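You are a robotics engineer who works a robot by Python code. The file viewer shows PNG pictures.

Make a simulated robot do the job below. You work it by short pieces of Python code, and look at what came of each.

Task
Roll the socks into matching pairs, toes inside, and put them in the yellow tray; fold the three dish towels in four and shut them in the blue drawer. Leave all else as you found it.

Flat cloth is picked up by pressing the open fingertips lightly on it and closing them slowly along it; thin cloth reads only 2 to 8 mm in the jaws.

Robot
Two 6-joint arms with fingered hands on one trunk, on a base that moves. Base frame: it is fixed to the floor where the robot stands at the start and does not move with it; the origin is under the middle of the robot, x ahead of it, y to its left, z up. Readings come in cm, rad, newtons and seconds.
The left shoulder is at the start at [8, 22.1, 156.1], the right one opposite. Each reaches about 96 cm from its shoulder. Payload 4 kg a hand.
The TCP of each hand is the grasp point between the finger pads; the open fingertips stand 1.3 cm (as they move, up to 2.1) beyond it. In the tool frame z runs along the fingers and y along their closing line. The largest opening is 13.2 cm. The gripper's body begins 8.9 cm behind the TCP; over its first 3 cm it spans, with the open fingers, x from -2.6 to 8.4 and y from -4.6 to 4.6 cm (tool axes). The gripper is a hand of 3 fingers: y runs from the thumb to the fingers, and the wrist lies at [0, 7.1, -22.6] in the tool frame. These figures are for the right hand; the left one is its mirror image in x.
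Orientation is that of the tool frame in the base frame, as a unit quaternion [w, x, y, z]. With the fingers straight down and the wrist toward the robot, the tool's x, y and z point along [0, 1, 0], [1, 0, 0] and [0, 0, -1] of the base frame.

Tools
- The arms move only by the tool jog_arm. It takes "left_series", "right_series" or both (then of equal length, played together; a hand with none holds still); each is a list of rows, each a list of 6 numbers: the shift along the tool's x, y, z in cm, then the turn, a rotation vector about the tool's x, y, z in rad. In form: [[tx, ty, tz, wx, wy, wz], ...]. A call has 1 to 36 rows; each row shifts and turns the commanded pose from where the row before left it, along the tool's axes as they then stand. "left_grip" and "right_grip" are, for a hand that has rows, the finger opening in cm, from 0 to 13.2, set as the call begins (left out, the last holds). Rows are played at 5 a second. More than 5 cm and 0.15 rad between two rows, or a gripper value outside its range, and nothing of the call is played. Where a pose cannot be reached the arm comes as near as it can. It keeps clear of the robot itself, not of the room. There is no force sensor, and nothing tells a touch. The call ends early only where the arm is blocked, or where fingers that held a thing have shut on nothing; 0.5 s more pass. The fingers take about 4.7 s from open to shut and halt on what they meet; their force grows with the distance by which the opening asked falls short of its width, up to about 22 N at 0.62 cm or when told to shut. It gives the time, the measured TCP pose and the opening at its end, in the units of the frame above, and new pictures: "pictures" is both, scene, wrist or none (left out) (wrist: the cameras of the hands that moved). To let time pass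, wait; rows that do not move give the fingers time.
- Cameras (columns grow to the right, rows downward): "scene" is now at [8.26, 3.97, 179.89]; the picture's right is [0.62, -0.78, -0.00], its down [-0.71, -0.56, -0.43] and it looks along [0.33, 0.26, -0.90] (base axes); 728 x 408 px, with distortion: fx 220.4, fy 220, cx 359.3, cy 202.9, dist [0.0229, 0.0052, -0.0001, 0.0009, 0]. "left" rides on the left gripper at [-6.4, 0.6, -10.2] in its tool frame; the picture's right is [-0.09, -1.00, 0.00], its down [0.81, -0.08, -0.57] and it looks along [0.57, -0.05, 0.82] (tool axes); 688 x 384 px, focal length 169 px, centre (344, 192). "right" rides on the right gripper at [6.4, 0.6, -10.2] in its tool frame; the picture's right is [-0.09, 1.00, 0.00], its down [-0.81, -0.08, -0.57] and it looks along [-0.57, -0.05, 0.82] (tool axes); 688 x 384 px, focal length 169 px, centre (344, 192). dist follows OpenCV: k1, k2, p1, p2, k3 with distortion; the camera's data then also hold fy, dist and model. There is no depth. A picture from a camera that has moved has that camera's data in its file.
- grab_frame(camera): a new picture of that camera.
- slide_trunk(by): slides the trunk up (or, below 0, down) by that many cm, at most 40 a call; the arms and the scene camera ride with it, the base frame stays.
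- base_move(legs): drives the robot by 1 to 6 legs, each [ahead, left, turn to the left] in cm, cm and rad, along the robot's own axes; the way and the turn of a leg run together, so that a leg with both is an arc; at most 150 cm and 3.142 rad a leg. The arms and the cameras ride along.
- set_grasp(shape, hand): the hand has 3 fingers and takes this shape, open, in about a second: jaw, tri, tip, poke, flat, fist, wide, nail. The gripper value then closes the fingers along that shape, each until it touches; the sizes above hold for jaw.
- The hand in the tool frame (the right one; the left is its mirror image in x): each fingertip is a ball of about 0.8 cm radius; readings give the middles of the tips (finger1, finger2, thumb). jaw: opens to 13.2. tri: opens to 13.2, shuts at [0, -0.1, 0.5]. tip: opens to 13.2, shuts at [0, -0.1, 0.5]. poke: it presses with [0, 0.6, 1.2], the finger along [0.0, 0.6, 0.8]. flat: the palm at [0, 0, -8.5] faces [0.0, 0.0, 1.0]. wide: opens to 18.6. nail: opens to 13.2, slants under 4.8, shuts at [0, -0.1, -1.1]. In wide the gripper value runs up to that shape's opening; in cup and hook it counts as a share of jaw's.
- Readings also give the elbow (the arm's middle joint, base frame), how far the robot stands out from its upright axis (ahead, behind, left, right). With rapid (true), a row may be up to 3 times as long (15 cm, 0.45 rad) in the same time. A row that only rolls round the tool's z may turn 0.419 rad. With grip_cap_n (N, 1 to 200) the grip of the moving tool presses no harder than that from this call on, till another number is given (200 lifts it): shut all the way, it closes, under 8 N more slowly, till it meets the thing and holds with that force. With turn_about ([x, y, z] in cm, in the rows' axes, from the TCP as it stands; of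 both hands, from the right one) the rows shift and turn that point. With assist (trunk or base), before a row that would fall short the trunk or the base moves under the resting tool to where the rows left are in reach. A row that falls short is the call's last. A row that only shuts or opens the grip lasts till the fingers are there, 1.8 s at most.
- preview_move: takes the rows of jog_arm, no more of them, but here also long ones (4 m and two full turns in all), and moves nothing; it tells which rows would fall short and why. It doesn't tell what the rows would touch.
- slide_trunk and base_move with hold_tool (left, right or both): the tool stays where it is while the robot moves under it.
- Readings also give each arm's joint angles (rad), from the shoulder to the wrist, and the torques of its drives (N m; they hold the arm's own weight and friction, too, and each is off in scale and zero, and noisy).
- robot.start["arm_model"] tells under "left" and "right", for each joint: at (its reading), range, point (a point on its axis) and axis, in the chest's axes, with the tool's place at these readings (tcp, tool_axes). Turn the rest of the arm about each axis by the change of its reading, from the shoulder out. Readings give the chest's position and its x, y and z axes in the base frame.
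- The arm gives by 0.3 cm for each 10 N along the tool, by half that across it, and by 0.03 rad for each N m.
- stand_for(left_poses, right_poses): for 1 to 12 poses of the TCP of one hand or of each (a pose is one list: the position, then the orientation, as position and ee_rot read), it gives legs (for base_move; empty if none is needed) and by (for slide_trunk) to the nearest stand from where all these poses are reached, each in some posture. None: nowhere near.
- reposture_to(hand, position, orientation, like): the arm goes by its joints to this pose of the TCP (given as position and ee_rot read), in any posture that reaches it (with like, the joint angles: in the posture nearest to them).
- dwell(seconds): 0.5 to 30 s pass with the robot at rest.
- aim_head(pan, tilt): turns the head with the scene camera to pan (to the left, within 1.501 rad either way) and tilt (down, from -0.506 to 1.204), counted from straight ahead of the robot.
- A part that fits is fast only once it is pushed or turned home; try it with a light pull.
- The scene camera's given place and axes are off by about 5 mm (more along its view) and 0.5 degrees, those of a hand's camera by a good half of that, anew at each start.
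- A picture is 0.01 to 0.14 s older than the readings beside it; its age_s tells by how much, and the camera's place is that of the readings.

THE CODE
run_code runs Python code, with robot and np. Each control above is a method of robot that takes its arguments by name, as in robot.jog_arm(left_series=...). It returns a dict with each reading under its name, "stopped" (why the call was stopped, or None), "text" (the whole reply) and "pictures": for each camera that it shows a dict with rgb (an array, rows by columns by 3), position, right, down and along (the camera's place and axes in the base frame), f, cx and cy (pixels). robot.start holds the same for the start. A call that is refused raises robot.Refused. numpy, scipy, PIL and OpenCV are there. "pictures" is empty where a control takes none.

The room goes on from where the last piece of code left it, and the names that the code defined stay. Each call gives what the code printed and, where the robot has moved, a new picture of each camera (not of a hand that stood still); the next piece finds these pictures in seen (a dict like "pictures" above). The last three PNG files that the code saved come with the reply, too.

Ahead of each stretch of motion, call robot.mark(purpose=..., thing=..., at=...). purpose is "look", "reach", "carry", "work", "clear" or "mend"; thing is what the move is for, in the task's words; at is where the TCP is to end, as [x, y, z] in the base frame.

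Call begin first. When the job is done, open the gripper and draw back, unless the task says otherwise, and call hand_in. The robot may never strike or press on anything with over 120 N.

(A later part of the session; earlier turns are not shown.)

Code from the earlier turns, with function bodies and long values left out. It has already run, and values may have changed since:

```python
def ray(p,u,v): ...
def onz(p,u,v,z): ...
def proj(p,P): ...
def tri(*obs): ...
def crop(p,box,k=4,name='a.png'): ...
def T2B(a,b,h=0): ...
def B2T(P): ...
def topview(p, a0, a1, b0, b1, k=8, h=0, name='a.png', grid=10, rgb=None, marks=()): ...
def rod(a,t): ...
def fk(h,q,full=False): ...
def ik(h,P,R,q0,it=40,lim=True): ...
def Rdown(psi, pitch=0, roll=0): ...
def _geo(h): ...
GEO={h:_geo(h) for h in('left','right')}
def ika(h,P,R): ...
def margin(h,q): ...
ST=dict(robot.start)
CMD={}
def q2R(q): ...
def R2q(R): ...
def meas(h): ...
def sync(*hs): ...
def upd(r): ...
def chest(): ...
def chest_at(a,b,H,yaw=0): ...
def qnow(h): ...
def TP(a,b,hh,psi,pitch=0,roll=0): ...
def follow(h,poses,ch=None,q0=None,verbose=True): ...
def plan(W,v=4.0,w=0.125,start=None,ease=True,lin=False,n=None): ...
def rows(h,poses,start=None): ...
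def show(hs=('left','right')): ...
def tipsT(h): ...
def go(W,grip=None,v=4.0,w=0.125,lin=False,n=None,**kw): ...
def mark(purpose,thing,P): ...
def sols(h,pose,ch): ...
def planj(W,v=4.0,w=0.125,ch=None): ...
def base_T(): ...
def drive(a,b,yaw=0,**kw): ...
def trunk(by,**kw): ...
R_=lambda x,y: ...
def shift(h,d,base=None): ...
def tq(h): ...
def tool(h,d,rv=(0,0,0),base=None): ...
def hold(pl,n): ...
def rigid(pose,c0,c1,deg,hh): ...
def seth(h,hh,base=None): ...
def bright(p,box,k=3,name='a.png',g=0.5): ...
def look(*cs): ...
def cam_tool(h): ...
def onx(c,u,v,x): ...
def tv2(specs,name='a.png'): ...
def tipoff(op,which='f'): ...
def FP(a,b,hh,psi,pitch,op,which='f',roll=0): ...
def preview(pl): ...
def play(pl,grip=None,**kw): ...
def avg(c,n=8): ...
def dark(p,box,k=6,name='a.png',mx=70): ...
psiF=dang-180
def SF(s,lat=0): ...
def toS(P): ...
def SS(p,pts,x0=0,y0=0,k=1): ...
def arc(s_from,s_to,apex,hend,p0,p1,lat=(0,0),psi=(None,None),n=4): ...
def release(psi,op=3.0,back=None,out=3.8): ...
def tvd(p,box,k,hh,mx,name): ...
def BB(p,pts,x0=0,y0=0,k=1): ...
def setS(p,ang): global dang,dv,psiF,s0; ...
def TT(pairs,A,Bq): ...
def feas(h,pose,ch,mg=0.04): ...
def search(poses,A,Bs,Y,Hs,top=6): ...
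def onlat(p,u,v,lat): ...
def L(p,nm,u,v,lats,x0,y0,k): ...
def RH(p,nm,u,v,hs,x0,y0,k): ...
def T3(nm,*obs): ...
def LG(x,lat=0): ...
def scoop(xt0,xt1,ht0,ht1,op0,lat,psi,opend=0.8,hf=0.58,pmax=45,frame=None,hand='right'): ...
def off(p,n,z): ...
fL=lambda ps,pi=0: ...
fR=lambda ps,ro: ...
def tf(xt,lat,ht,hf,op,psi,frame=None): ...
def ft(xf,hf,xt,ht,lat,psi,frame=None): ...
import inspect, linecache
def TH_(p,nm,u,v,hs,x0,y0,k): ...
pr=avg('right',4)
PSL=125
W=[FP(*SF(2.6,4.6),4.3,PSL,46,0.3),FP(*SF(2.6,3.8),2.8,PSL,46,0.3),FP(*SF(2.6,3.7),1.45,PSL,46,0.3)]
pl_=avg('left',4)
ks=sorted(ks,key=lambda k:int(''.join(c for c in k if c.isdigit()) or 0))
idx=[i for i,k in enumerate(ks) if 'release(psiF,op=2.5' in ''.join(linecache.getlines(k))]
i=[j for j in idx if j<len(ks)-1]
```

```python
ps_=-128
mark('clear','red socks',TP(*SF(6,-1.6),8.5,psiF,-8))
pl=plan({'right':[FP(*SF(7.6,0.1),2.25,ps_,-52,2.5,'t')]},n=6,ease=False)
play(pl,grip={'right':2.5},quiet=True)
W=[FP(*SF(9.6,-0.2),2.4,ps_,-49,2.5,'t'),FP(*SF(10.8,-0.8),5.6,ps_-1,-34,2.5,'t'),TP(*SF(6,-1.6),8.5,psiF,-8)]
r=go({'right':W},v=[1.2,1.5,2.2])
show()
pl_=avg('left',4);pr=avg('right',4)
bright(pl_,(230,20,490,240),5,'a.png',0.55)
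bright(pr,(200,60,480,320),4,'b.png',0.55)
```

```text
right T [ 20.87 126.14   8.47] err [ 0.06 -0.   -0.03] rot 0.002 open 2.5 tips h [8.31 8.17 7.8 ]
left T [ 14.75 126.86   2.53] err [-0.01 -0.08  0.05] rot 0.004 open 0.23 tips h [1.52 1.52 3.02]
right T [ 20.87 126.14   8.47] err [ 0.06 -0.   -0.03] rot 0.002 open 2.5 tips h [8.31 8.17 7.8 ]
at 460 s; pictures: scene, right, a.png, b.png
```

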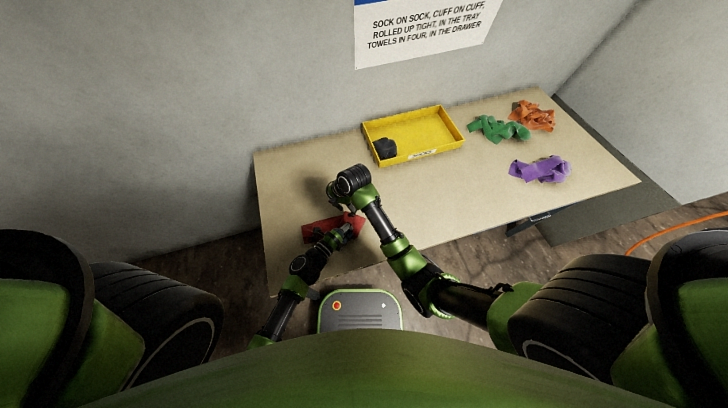

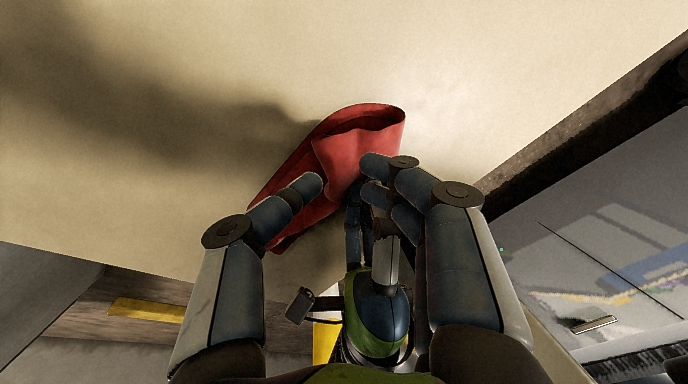

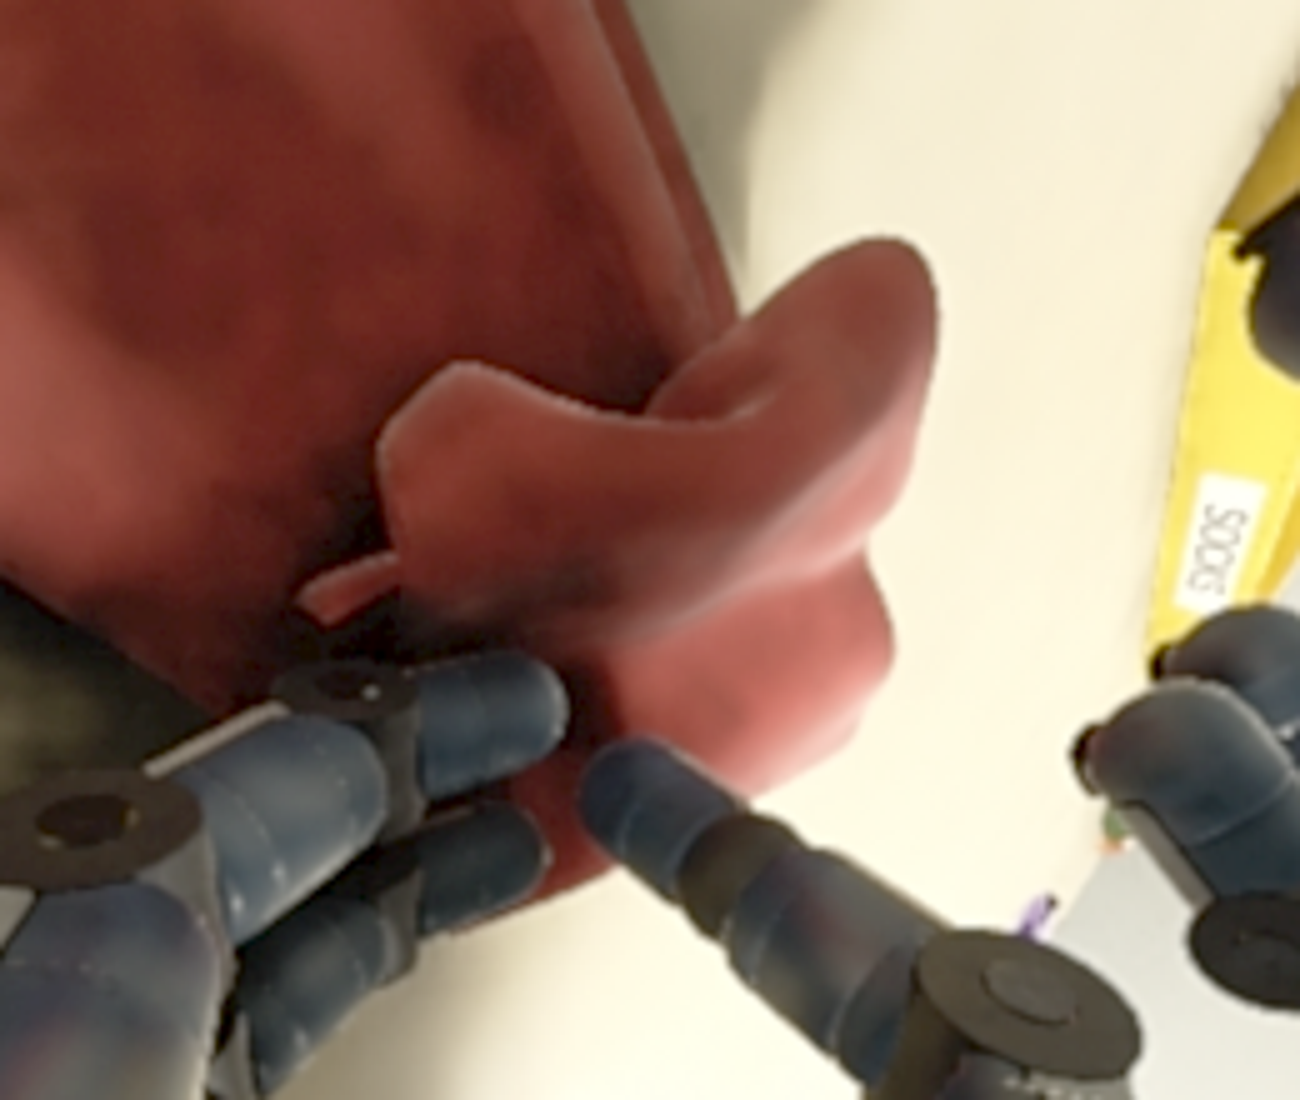

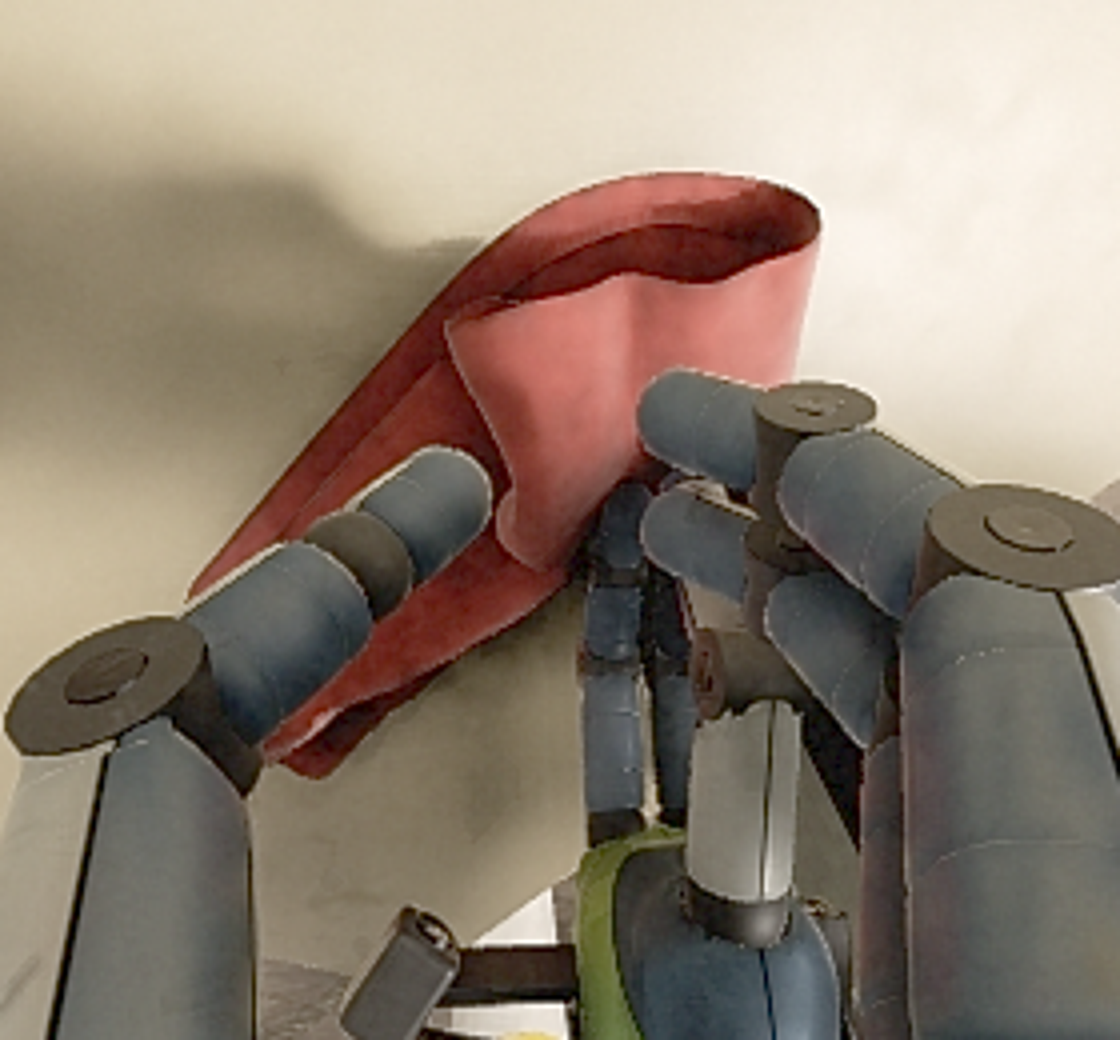

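```python
T3('rear outer',(pr,405,115),(pl_,400,169))
T3('front outer',(pr,200+445/4,60+322/4),(pl_,230+885/5,20+238/5))
T3('ridge outer',(pr,200+630/4,60+272/4),(pl_,230+915/5,20+470/5))
T3('valley outer',(pr,200+710/4,60+282/4),(pl_,230+885/5,20+660/5))
L(pl_,'rear',755,797,[0,-1,-2],230,20,5)
L(pl_,'rear',610,868,[2,1,0],230,20,5)
L(pl_,'rear',480,925,[4,3],230,20,5)
RH(pr,'rear',797,385,[1,1.5,2],200,60,4)
```

```text
rear outer S [-0.7 -4.4] T [ 18.5 119.3   2.9] [0.03 0.03]
front outer S [ 8.2 -3.2] T [ 23.4 126.7   2.5] [0.04 0.04]
ridge outer S [ 4.4 -4.1] T [ 21.7 123.3   3.2] [0.57 0.57]
valley outer S [ 2.1 -3.6] T [ 19.7 121.9   3.6] [0.06 0.06]
rear [array([ 1.1, -0. ,  3.4]), array([ 0.1, -1. ,  2.8]), array([-0.9, -2. ,  2.2])]
rear [array([-0.,  2.,  2.]), array([-1.4,  1. ,  1. ]), array([-2.8, -0. ,  0. ])]
rear [array([-0.8,  4. ,  0.6]), array([-2.8,  3. , -0.9])]
rear [array([-1.3,  0.4,  1. ]), array([-1.1,  0.2,  1.5]), array([-0.9, -0. ,  2. ])]
at 460 s; pictures: none, as the robot has not moved
```

```python
ch=chest()
P3=[('right',FP(*SF(-2.8,-0.8),0.55,psiF,38,4)),('right',TP(19.3,129,7,-110,-10)),('right',TP(19.5,135.5,4,-92,-53)),('right',FP(19.5,139.5,2.6,-92,-48,2.5,'t'))]
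P4=[('right',FP(19.5,127,0.55,-90,20,6.6)),('right',TP(19.5,130,2,-90,45)),('right',TP(19.5,137,8,-90,-10)),('right',TP(19.5,143,5.3,-90,-50))]
for h,p in P3+P4: print(B2T(p[0]).round(1),round(feas(h,p,ch),2),sols(h,p,ch)[:1])
```

```text
[ 15.6 121.5   2.7] 0.45 [array([-0.15, -0.31,  1.8 ,  1.38, -0.98,  1.61])]
[ 19.3 129.    7. ] 0.48 [array([-0.65,  0.18,  1.71,  0.39, -1.53,  2.33])]
[ 19.5 135.5   4. ] 0.39 [array([-1.03,  0.59,  0.88, -0.16, -1.62,  2.34])]
[ 19.5 138.4   4.5] 0.41 [array([-1.04,  0.6 ,  0.9 , -0.1 , -1.6 ,  2.35])]
[ 19.5 130.7   2.4] 0.52 [array([-0.43,  0.12,  1.51,  1.04, -1.49,  1.69])]
[ 19.5 130.    2. ] 0.41 [array([-0.26,  0.16,  1.22,  1.48, -1.6 ,  1.37])]
[ 19.5 137.    8. ] 0.41 [array([-0.8 ,  0.3 ,  1.58,  0.46, -1.6 ,  2.15])]
[ 19.5 143.    5.3] 0.15 [array([-1.11,  0.77,  0.6 , -0.12, -1.5 ,  2.4 ])]
at 460 s; pictures: none, as the robot has not moved
```

```python
la=-0.9
W=[FP(*SF(-0.5,-1.3),6.8,psiF,18,4),FP(*SF(-3.2,la),3.4,psiF,36,4),FP(*SF(-2.8,la),0.55,psiF,38,4)]
mark('reach','red socks',W[-1])
r=go({'right':W},grip={'right':4.0},v=[2.5,2,1.2],w=0.14)
print([np.r_[toS(T2B(*t)),t[2]].round(1) for t in tipsT('right')])
pl_=avg('left',4);pr=avg('right',4)
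bright(pl_,(230,20,490,240),4,'a.png',0.55)
bright(pr,(200,60,480,320),4,'b.png',0.55)
```

```text
right T [ 15.65 121.48   2.57] err [ 0.01  0.02 -0.1 ] rot 0.003 open 3.87 tips h [0.41 0.37 3.96]
[array([-2.9, -2. ,  0.4]), array([-2.8,  0.3,  0.4]), array([ 1.6, -0.9,  4. ])]
at 463 s; pictures: scene, right, a.png, b.png
```

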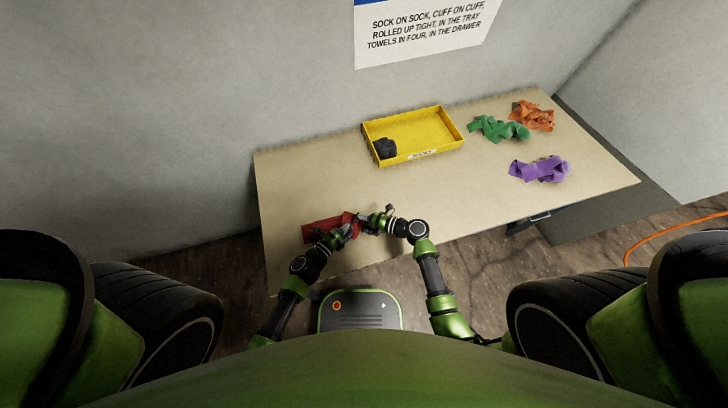

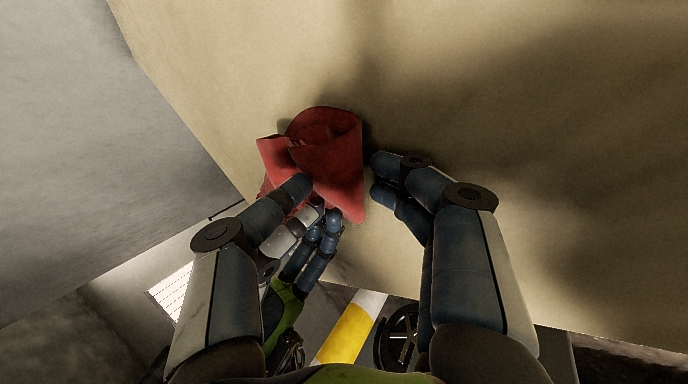

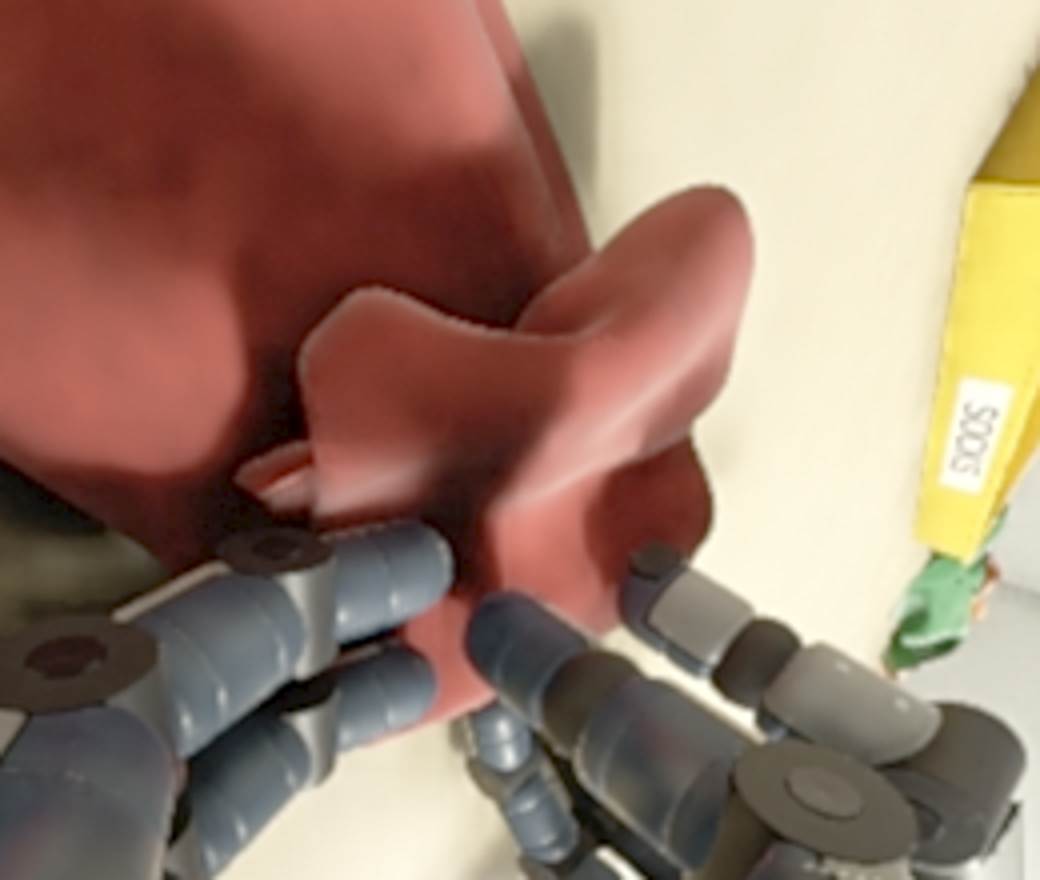

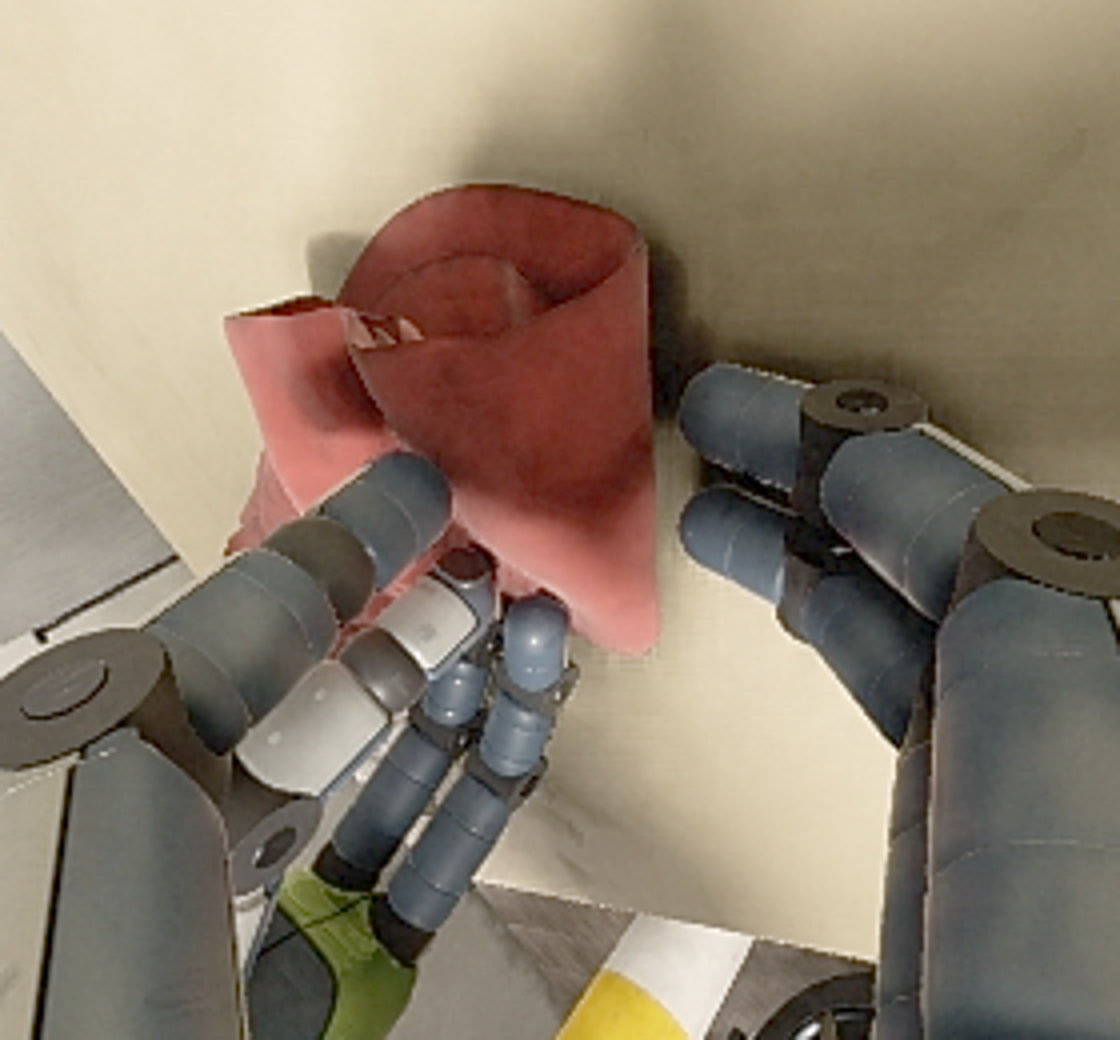

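```python
mark('work','red socks',FP(*SF(1.1,la),0.62,psiF,44,0.6))
go({'right':[FP(*SF(-0.9,la),0.58,psiF,39,4)]},n=2,quiet=True)
pl=hold(plan({'right':[FP(*SF(1.1,la),0.64,psiF,44,0.6)]},n=7,ease=False),2)
r=play(pl,grip={'right':0},grip_cap_n=14)
print([np.r_[toS(T2B(*t)),t[2]].round(1) for t in tipsT('right')])
pl_=avg('left',4);pr=avg('right',4)
bright(pl_,(230,20,490,240),4,'a.png',0.55)
bright(pr,(200,60,480,320),4,'b.png',0.55)
```

```text
right T [ 17.37 123.34   1.73] err [ 0.09  0.05 -0.03] rot 0.003 open 0.13 tips h [0.71 0.7  2.28]
[array([ 1.5, -2.1,  0.7]), array([1.2, 0.3, 0.7]), array([ 3. , -0.9,  2.3])]
at 466 s; pictures: scene, right, a.png, b.png
```

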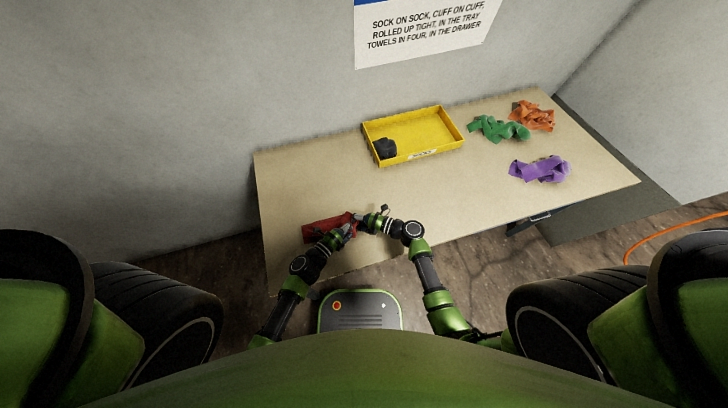

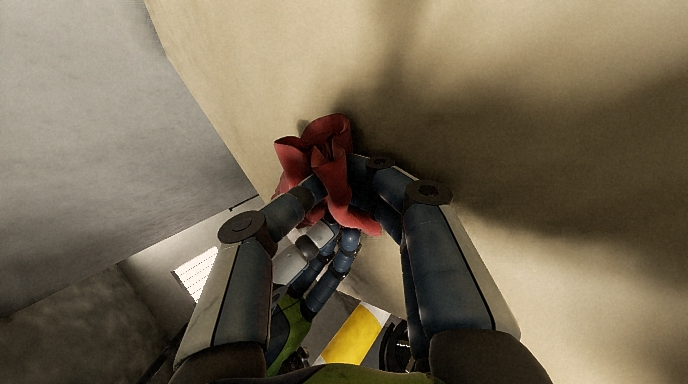

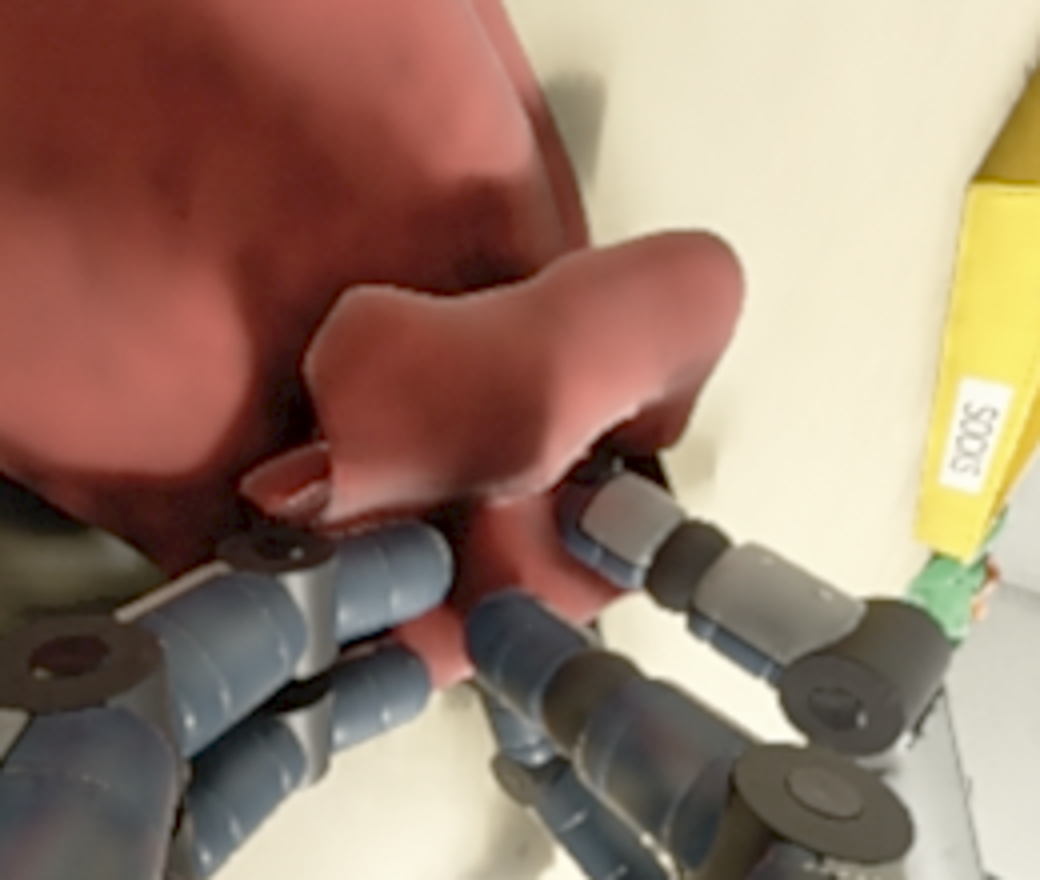

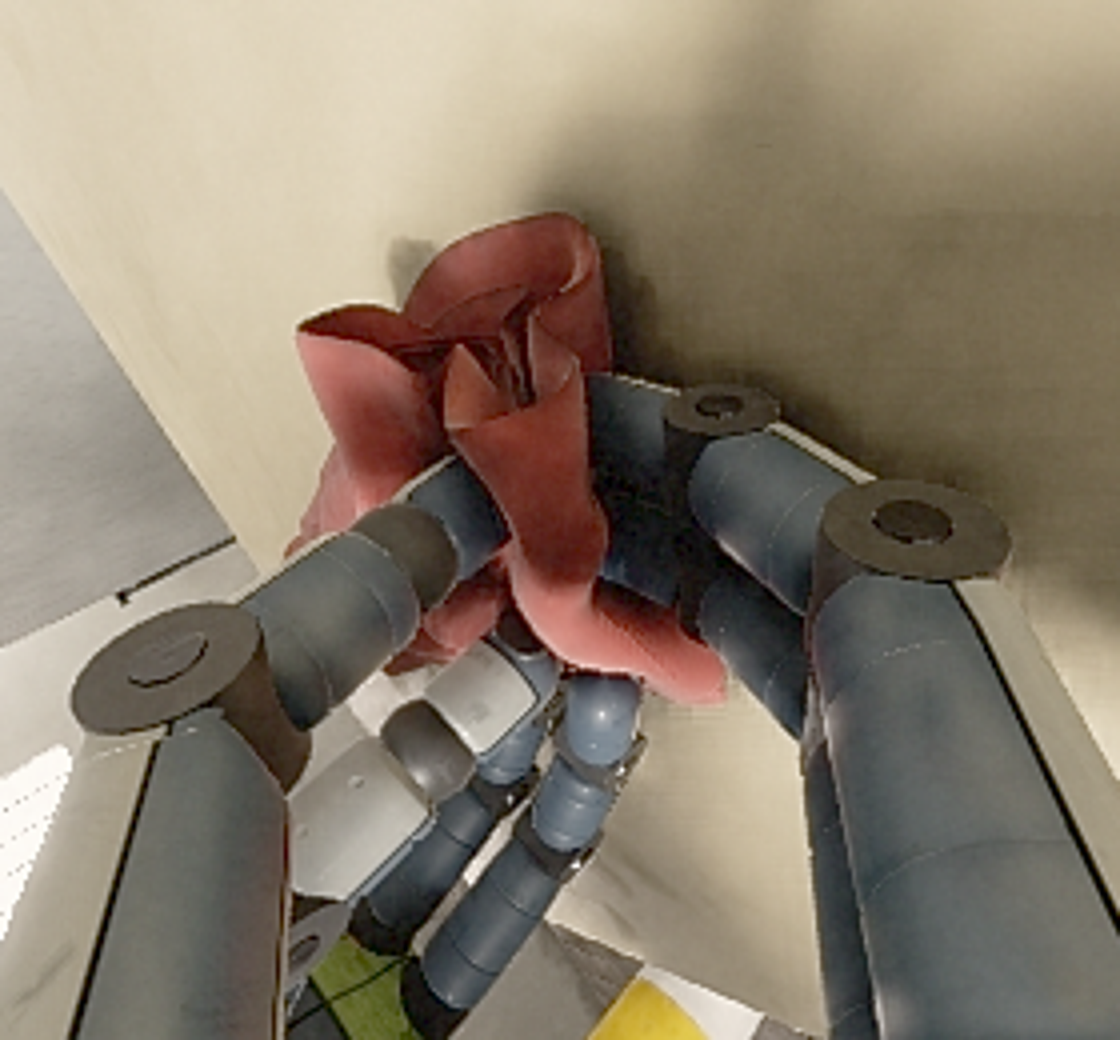

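```python
def caps(h,pose,ch=None,q=None):
    cp,cR=ch or chest();P,R=pose
    if q is None:
        qs=[x for x in ika(h,cR.T@(P-cp),cR.T@R)[:2] if x[4]<0]
        if not qs: return None
        q=qs[0]
    sg=GEO[h]['sg'];S=GEO[h]['S'];el=q[1]+0.103
    e=cp+cR@(S+37.7*np.array([np.sin(el)*np.cos(q[0]*sg),np.sin(el)*np.sin(q[0]*sg),-np.cos(el)]))
    m=1 if h=='right' else -1
    w=P+R@[0,7.1,-22.6]
    return [('upper',cp+cR@S,e,6.5),('fore',e,w,5),('wrist',w,P+R@[0,0,-20],4.5),('body',P+R@[0,0,-20],P+R@[0,0,-10],4.0),('fing',P+R@[0,0,-9],P+R@[0,0,-2.5],3.0),('cam',P+R@[6.4*m,0.6,-10.6],P+R@[3*m,0.6,-11],2.3)]
def segd(a,b,c,d):
    t=np.linspace(0,1,25)[:,None];A=a+(b-a)*t;C=c+(d-c)*t
    return np.min(np.linalg.norm(A[:,None]-C[None],axis=2))
def clear(pl,ch=None,verbose=True):
    n=max(len(v) for v in pl.values());best=(99,)
    for i in range(n):
        cl=caps('left',pl['left'][i] if 'left' in pl else CMD['left'],ch);cr=caps('right',pl['right'][i] if 'right' in pl else CMD['right'],ch)
        if cl is None or cr is None: print('no ik',i);continue
        for x in cl:
            for y in cr:
                d=segd(x[1],x[2],y[1],y[2])-x[3]-y[3]
                if d<best[0]:best=(round(d,1),i,x[0],y[0])
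    if verbose:print('clearance',best)
    return best
print(ST['right_elbow'],caps('right',CMD['right'])[0][2],ST['left_elbow'],caps('left',CMD['left'])[0][2])
Wl=[FP(*SF(2.4,5.4),4.2,PSL,46,0.3),FP(8.0,132.5,6.0,125,46,0.3)]
st={'left':Wl[-1],'right':CMD['right']}
W=[TP(18.0,124.3,4.0,-127,28),TP(19.0,126.3,6.2,-116,4),TP(19.7,129.3,7.0,-104,-20),TP(19.8,132.3,6.2,-96,-40),TP(19.7,134.5,5.0,-92,-47),TP(19.6,136.3,4.0,-90,-53),TP(19.5,143,5.3,-90,-50)]
pr_=plan({'right':W},v=1.3,w=0.12)
for Lp in (Wl[-1],FP(8,134,6,120,46,0.3),FP(6,134,6,115,46,0.3)):
    print(feas('left',Lp,chest()),sols('left',Lp,chest())[:1]);clear({'right':pr_['right'],'left':[Lp]*len(pr_['right'])})
follow('right',pr_['right']);
```

```text
[35.5, 102.7, 105.0] [ 35.48 102.68 104.98] [47.6, 152.8, 108.4] [ 47.38 152.49 108.27]
0.24597420395611952 [array([-0.21, -0.82,  2.09,  2.  , -0.5 ,  1.06])]
clearance (np.float64(1.4), 18, 'wrist', 'fore')
-0.11758739418141317 [array([ 0.18, -0.8 ,  2.09,  1.7 , -0.93,  1.27])]
clearance (np.float64(1.7), 19, 'wrist', 'fore')
-0.38248931713234635 [array([ 0.29, -0.81,  2.09,  1.64, -1.12,  1.28])]
clearance (np.float64(2.6), 19, 'wrist', 'fore')
right n 24 margins [0.76 0.89 0.56 1.4  0.3  0.6 ] maxstep 0.20 end [-1.11  0.78  0.59 -0.12 -1.5   2.4 ] min|q6| 0.94
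at 466 s; pictures: none, as the robot has not moved
```

```python
for Lp in (TP(8,142,7,130,46),TP(8,150,8,130,40),TP(6,146,7,135,46),TP(8,155,9,125,35),TP(10,165,10,120,25),TP(9,140,6.5,135,50)):
    print(B2T(Lp[0]),round(feas('left',Lp,chest()),2),sols('left',Lp,chest())[:1]);clear({'right':pr_['right'],'left':[Lp]*len(pr_['right'])})
    follow('left',plan({'left':[Wl[0],Wl[1],Lp]})['left'])
```

```text
[  8. 142.   7.] -0.82 [array([ 1.16, -0.82,  2.09,  1.46, -1.7 ,  1.26])]
clearance (np.float64(5.3), 18, 'cam', 'wrist')
left n 6 margins [0.71 0.3  0.47 0.85 0.3  1.74] maxstep 0.69 end [ 1.16 -0.82  2.09  1.46 -1.7   1.26] min|q6| 0.38
[  8. 150.   8.] -0.05 []
clearance (np.float64(1.5), 23, 'upper', 'upper')
left n 9 margins [ 0.4   0.29  0.4   0.79 -0.    1.63] maxstep 0.46 end [ 1.46 -0.67  2.14  1.33 -2.01  1.38] min|q6| 0.38
[  6. 146.   7.] -0.16 []
clearance (np.float64(-5.0), 16, 'upper', 'upper')
left n 8 margins [ 0.14  0.25  0.46  0.82 -0.16  1.8 ] maxstep 0.84 end [ 1.73 -0.79  2.08  1.29 -2.16  1.19] min|q6| 0.39
[  8. 155.   9.] -0.12 []
clearance (np.float64(2.6), 23, 'upper', 'upper')
left n 10 margins [ 0.4   0.3   0.37  0.8  -0.12  1.53] maxstep 0.43 end [ 1.47 -0.53  2.15  1.3  -2.13  1.47] min|q6| 0.38
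[ 10. 165.  10.] -0.22 []
clearance (np.float64(6.4), 23, 'fing', 'wrist')
left n 12 margins [ 0.44  0.31  0.33  0.83 -0.22  1.43] maxstep 0.41 end [ 1.43 -0.25  2.08  1.22 -2.22  1.57] min|q6| 0.38
[  9.  140.    6.5] -1.46 [array([ 0.89, -0.86,  2.03,  1.65, -1.39,  1.17])]
clearance (np.float64(5.5), 17, 'fing', 'body')
left n 6 margins [0.98 0.28 0.48 0.79 0.62 1.83] maxstep 0.58 end [ 0.89 -0.86  2.03  1.65 -1.39  1.17] min|q6| 0.38
at 466 s; pictures: none, as the robot has not moved
```

```python
for path in ([Wl[0],FP(8,132.5,3.5,125,54,0.3)],[Wl[0],FP(7,131,3.5,128,54,0.3)],[Wl[0],TP(16,136,10,120,40),TP(22,152,13,108,25),TP(20,180,13,90,12)],[Wl[0],TP(16,136,10,120,40),TP(24,152,13,108,25),TP(24,180,13,90,20)]):
    Lp=path[-1]
    print(B2T(Lp[0]),round(feas('left',Lp,chest()),2),sols('left',Lp,chest())[:1]);clear({'right':pr_['right'],'left':[Lp]*len(pr_['right'])})
    pp=plan({'left':path});follow('left',pp['left']);print(preview(pp))
```

```text
[  8.07 132.4    4.56] 0.38 [array([-0.1 , -0.78,  1.9 ,  2.25, -0.75,  0.78])]
clearance (np.float64(5.1), 17, 'cam', 'body')
left n 4 margins [1.56 0.38 0.6  0.6  1.26 1.89] maxstep 0.18 end [-0.1  -0.78  1.9   2.25 -0.75  0.78] min|q6| 0.39
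True
[  7.08 130.9    4.56] -0.24 []
clearance (np.float64(6.0), 17, 'wrist', 'fore')
left n 4 margins [ 1.24  0.37  0.6  -0.32  1.49  1.88] maxstep 0.56 end [-0.63 -0.78  1.9   3.18 -0.52 -0.03] min|q6| 0.39
left hand would fall short: row 4 (row 4: joint 4 at its end (1 is at the shoulder); short by 1.7 cm and 0.035 rad; another posture of the arm reaches the last pose; with assist the robot looks for a place from which the rows are in reach)
False
[ 20. 180.  13.] -0.48 []
clearance (np.float64(9.4), 23, 'upper', 'fore')
left n 16 margins [ 0.66  0.51  0.37  0.85 -0.48  1.16] maxstep 0.34 end [ 1.21  0.32  1.6   0.93 -2.49  1.27] min|q6| 0.38
left hand would fall short: row 4, 5, 6, 7, 8, 9, 10, 11, 12, 13, 14, 15, 16 (row 4: the arm would meet the robot's body; short by 2.7 cm and 0.035 rad; no clear posture reaches the last pose from here; it does with the base -14.1 cm ahead and 14.1 to the left and the trunk moved by 15.0; with assist the robot looks for a place from which the rows are in reach)
False
[ 24. 180.  13.] -0.44 []
clearance (np.float64(9.5), 23, 'upper', 'fore')
left n 16 margins [ 0.69  0.51  0.38  0.85 -0.44  1.15] maxstep 0.34 end [ 1.18  0.44  1.37  1.04 -2.45  1.3 ] min|q6| 0.38
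left hand would fall short: row 4, 5, 6, 7, 8, 9, 10, 11, 12, 13, 14, 15, 16 (row 4: the arm would meet the robot's body; short by 2.8 cm and 0.035 rad; no clear posture reaches the last pose from here; it does with the base -14.1 cm ahead and 14.1 to the left and the trunk moved by 15.0; with assist the robot looks for a place from which the rows are in reach)
False
at 466 s; pictures: scene
```

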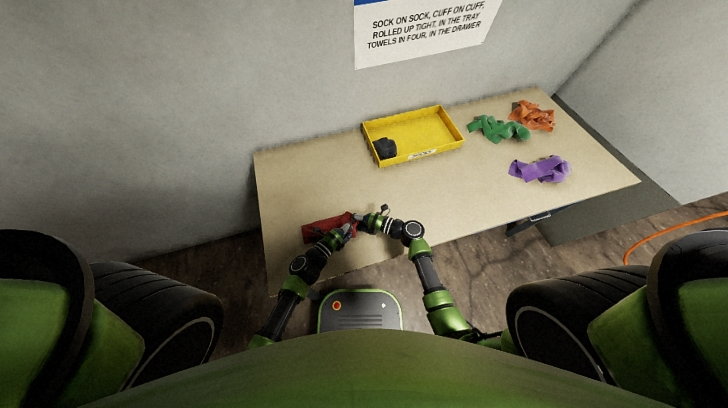

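```python
Wl=[FP(*SF(2.4,5.4),4.0,PSL,47,0.3),FP(8,132.5,3.6,125,54,0.3)]
mark('clear','red socks',Wl[-1])
go({'left':Wl},v=[1.5,2.5],quiet=True)
mark('work','red socks',W[3])
r=go({'right':W[:4]},v=1.3,w=0.12)
pl_=avg('left',4);pr=avg('right',4);ps=avg('scene',4)
bright(pl_,(200,0,490,200),4,'a.png',0.55)
bright(pr,(200,60,480,320),4,'b.png',0.55)
```

```text
right T [ 19.91 132.38   6.14] err [ 0.12  0.07 -0.06] rot 0.005 open 0.13 tips h [6.16 6.23 5.08]
at 474 s; pictures: scene, right, left, a.png, b.png
```

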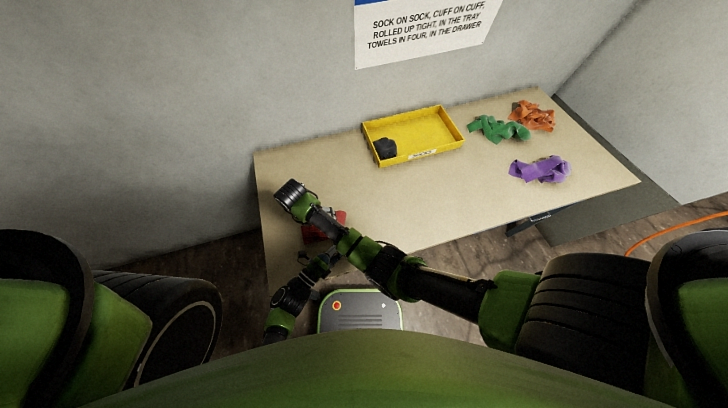

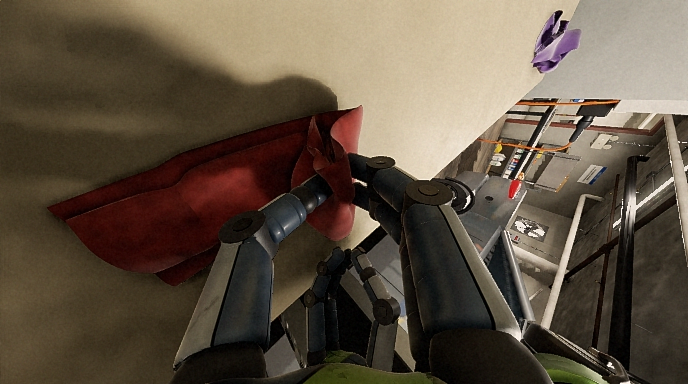

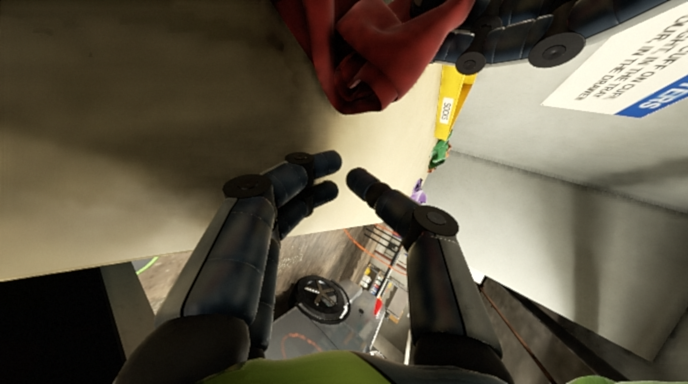

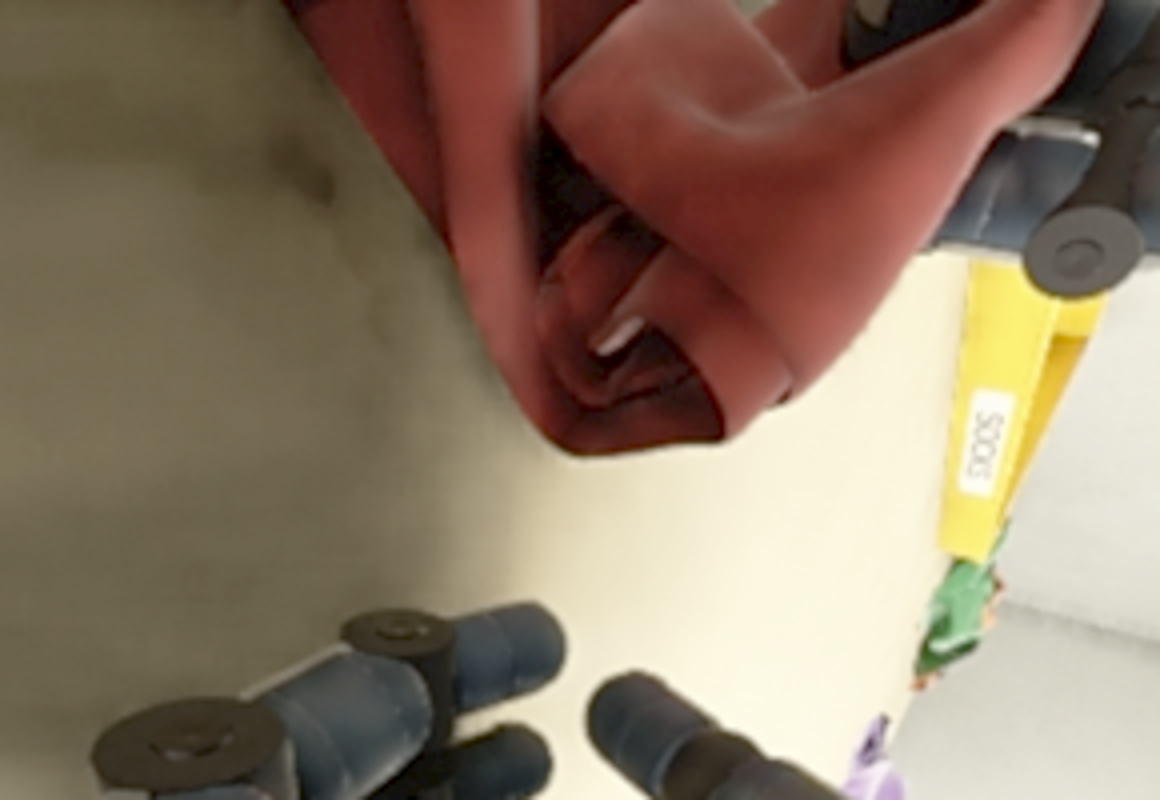

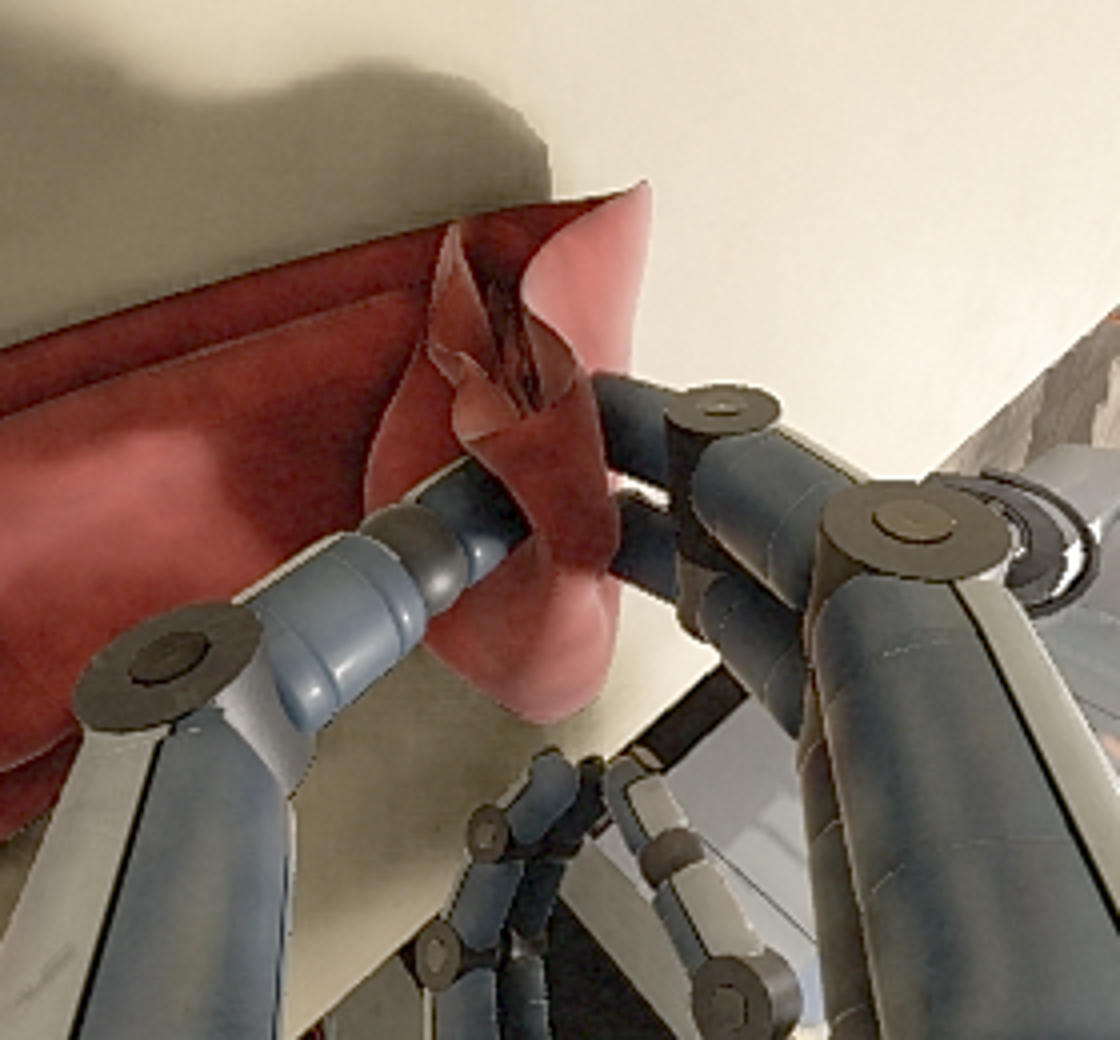

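```python
tv2([(pr,(10,30,120,150),30,0.3,0.6),(ps,(10,30,120,150),30,0.3,0.7)])
TH_(pr,'rear outer',648,182,[0,1,2,3],200,60,4)
TH_(pl_,'rear inner',580,455,[0,0.5,1,2],200,0,4)
TH_(pl_,'rear inner top',725,440,[2,3,4],200,0,4)
```

```text
rear outer [array([ 22.5, 124. ,   0. ]), array([ 22.8, 125. ,   1. ]), array([ 23.1, 125.9,   2. ]), array([ 23.4, 126.9,   3. ])]
rear inner [array([ 14.2, 129.4,   0. ]), array([ 13.9, 130.1,   0.5]), array([ 13.6, 130.8,   1. ]), array([ 13.1, 132.2,   2. ])]
rear inner top [array([ 16.6, 126.7,   2. ]), array([ 15.6, 128.7,   3. ]), array([ 14.6, 130.8,   4. ])]
at 474 s; pictures: a.png
```

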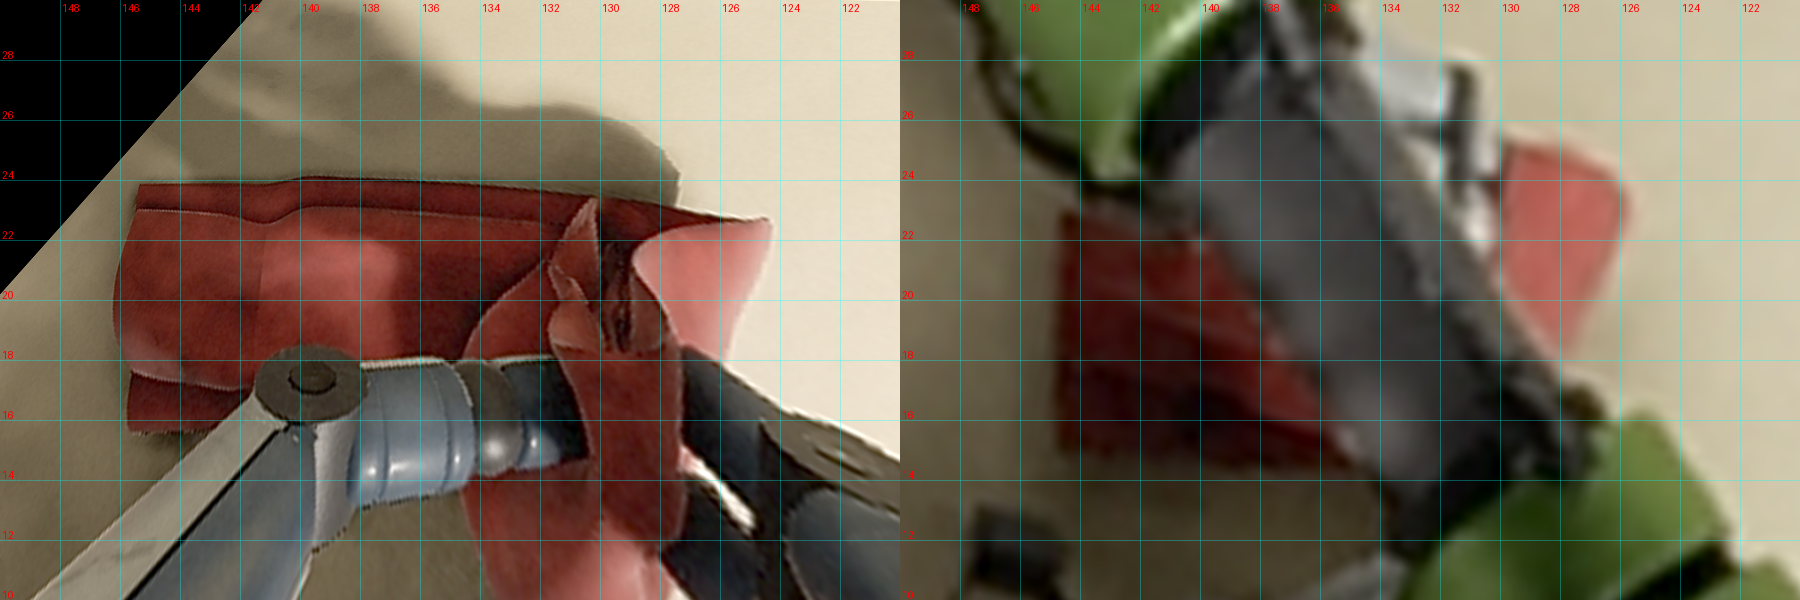

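```python
W=[TP(19.5,134.2,5.1,-90,-47),TP(19.1,135.8,4.0,-86,-53)]
mark('work','red socks',W[-1])
r=go({'right':W},v=1.0,w=0.1)
pl_=avg('left',4);pr=avg('right',4);ps=avg('scene',4)
bright(pl_,(200,0,490,200),4,'a.png',0.55)
bright(pr,(200,60,480,320),4,'b.png',0.55)
tv2([(pr,(10,30,120,150),30,0.3,0.6),(ps,(10,30,120,150),30,2,0.7)],'c.png')
```

```text
right T [ 19.24 135.89   3.96] err [ 0.15  0.07 -0.04] rot 0.001 open 0.13 tips h [4.22 4.31 2.76]
at 479 s; pictures: scene, right, a.png, b.png, c.png
```

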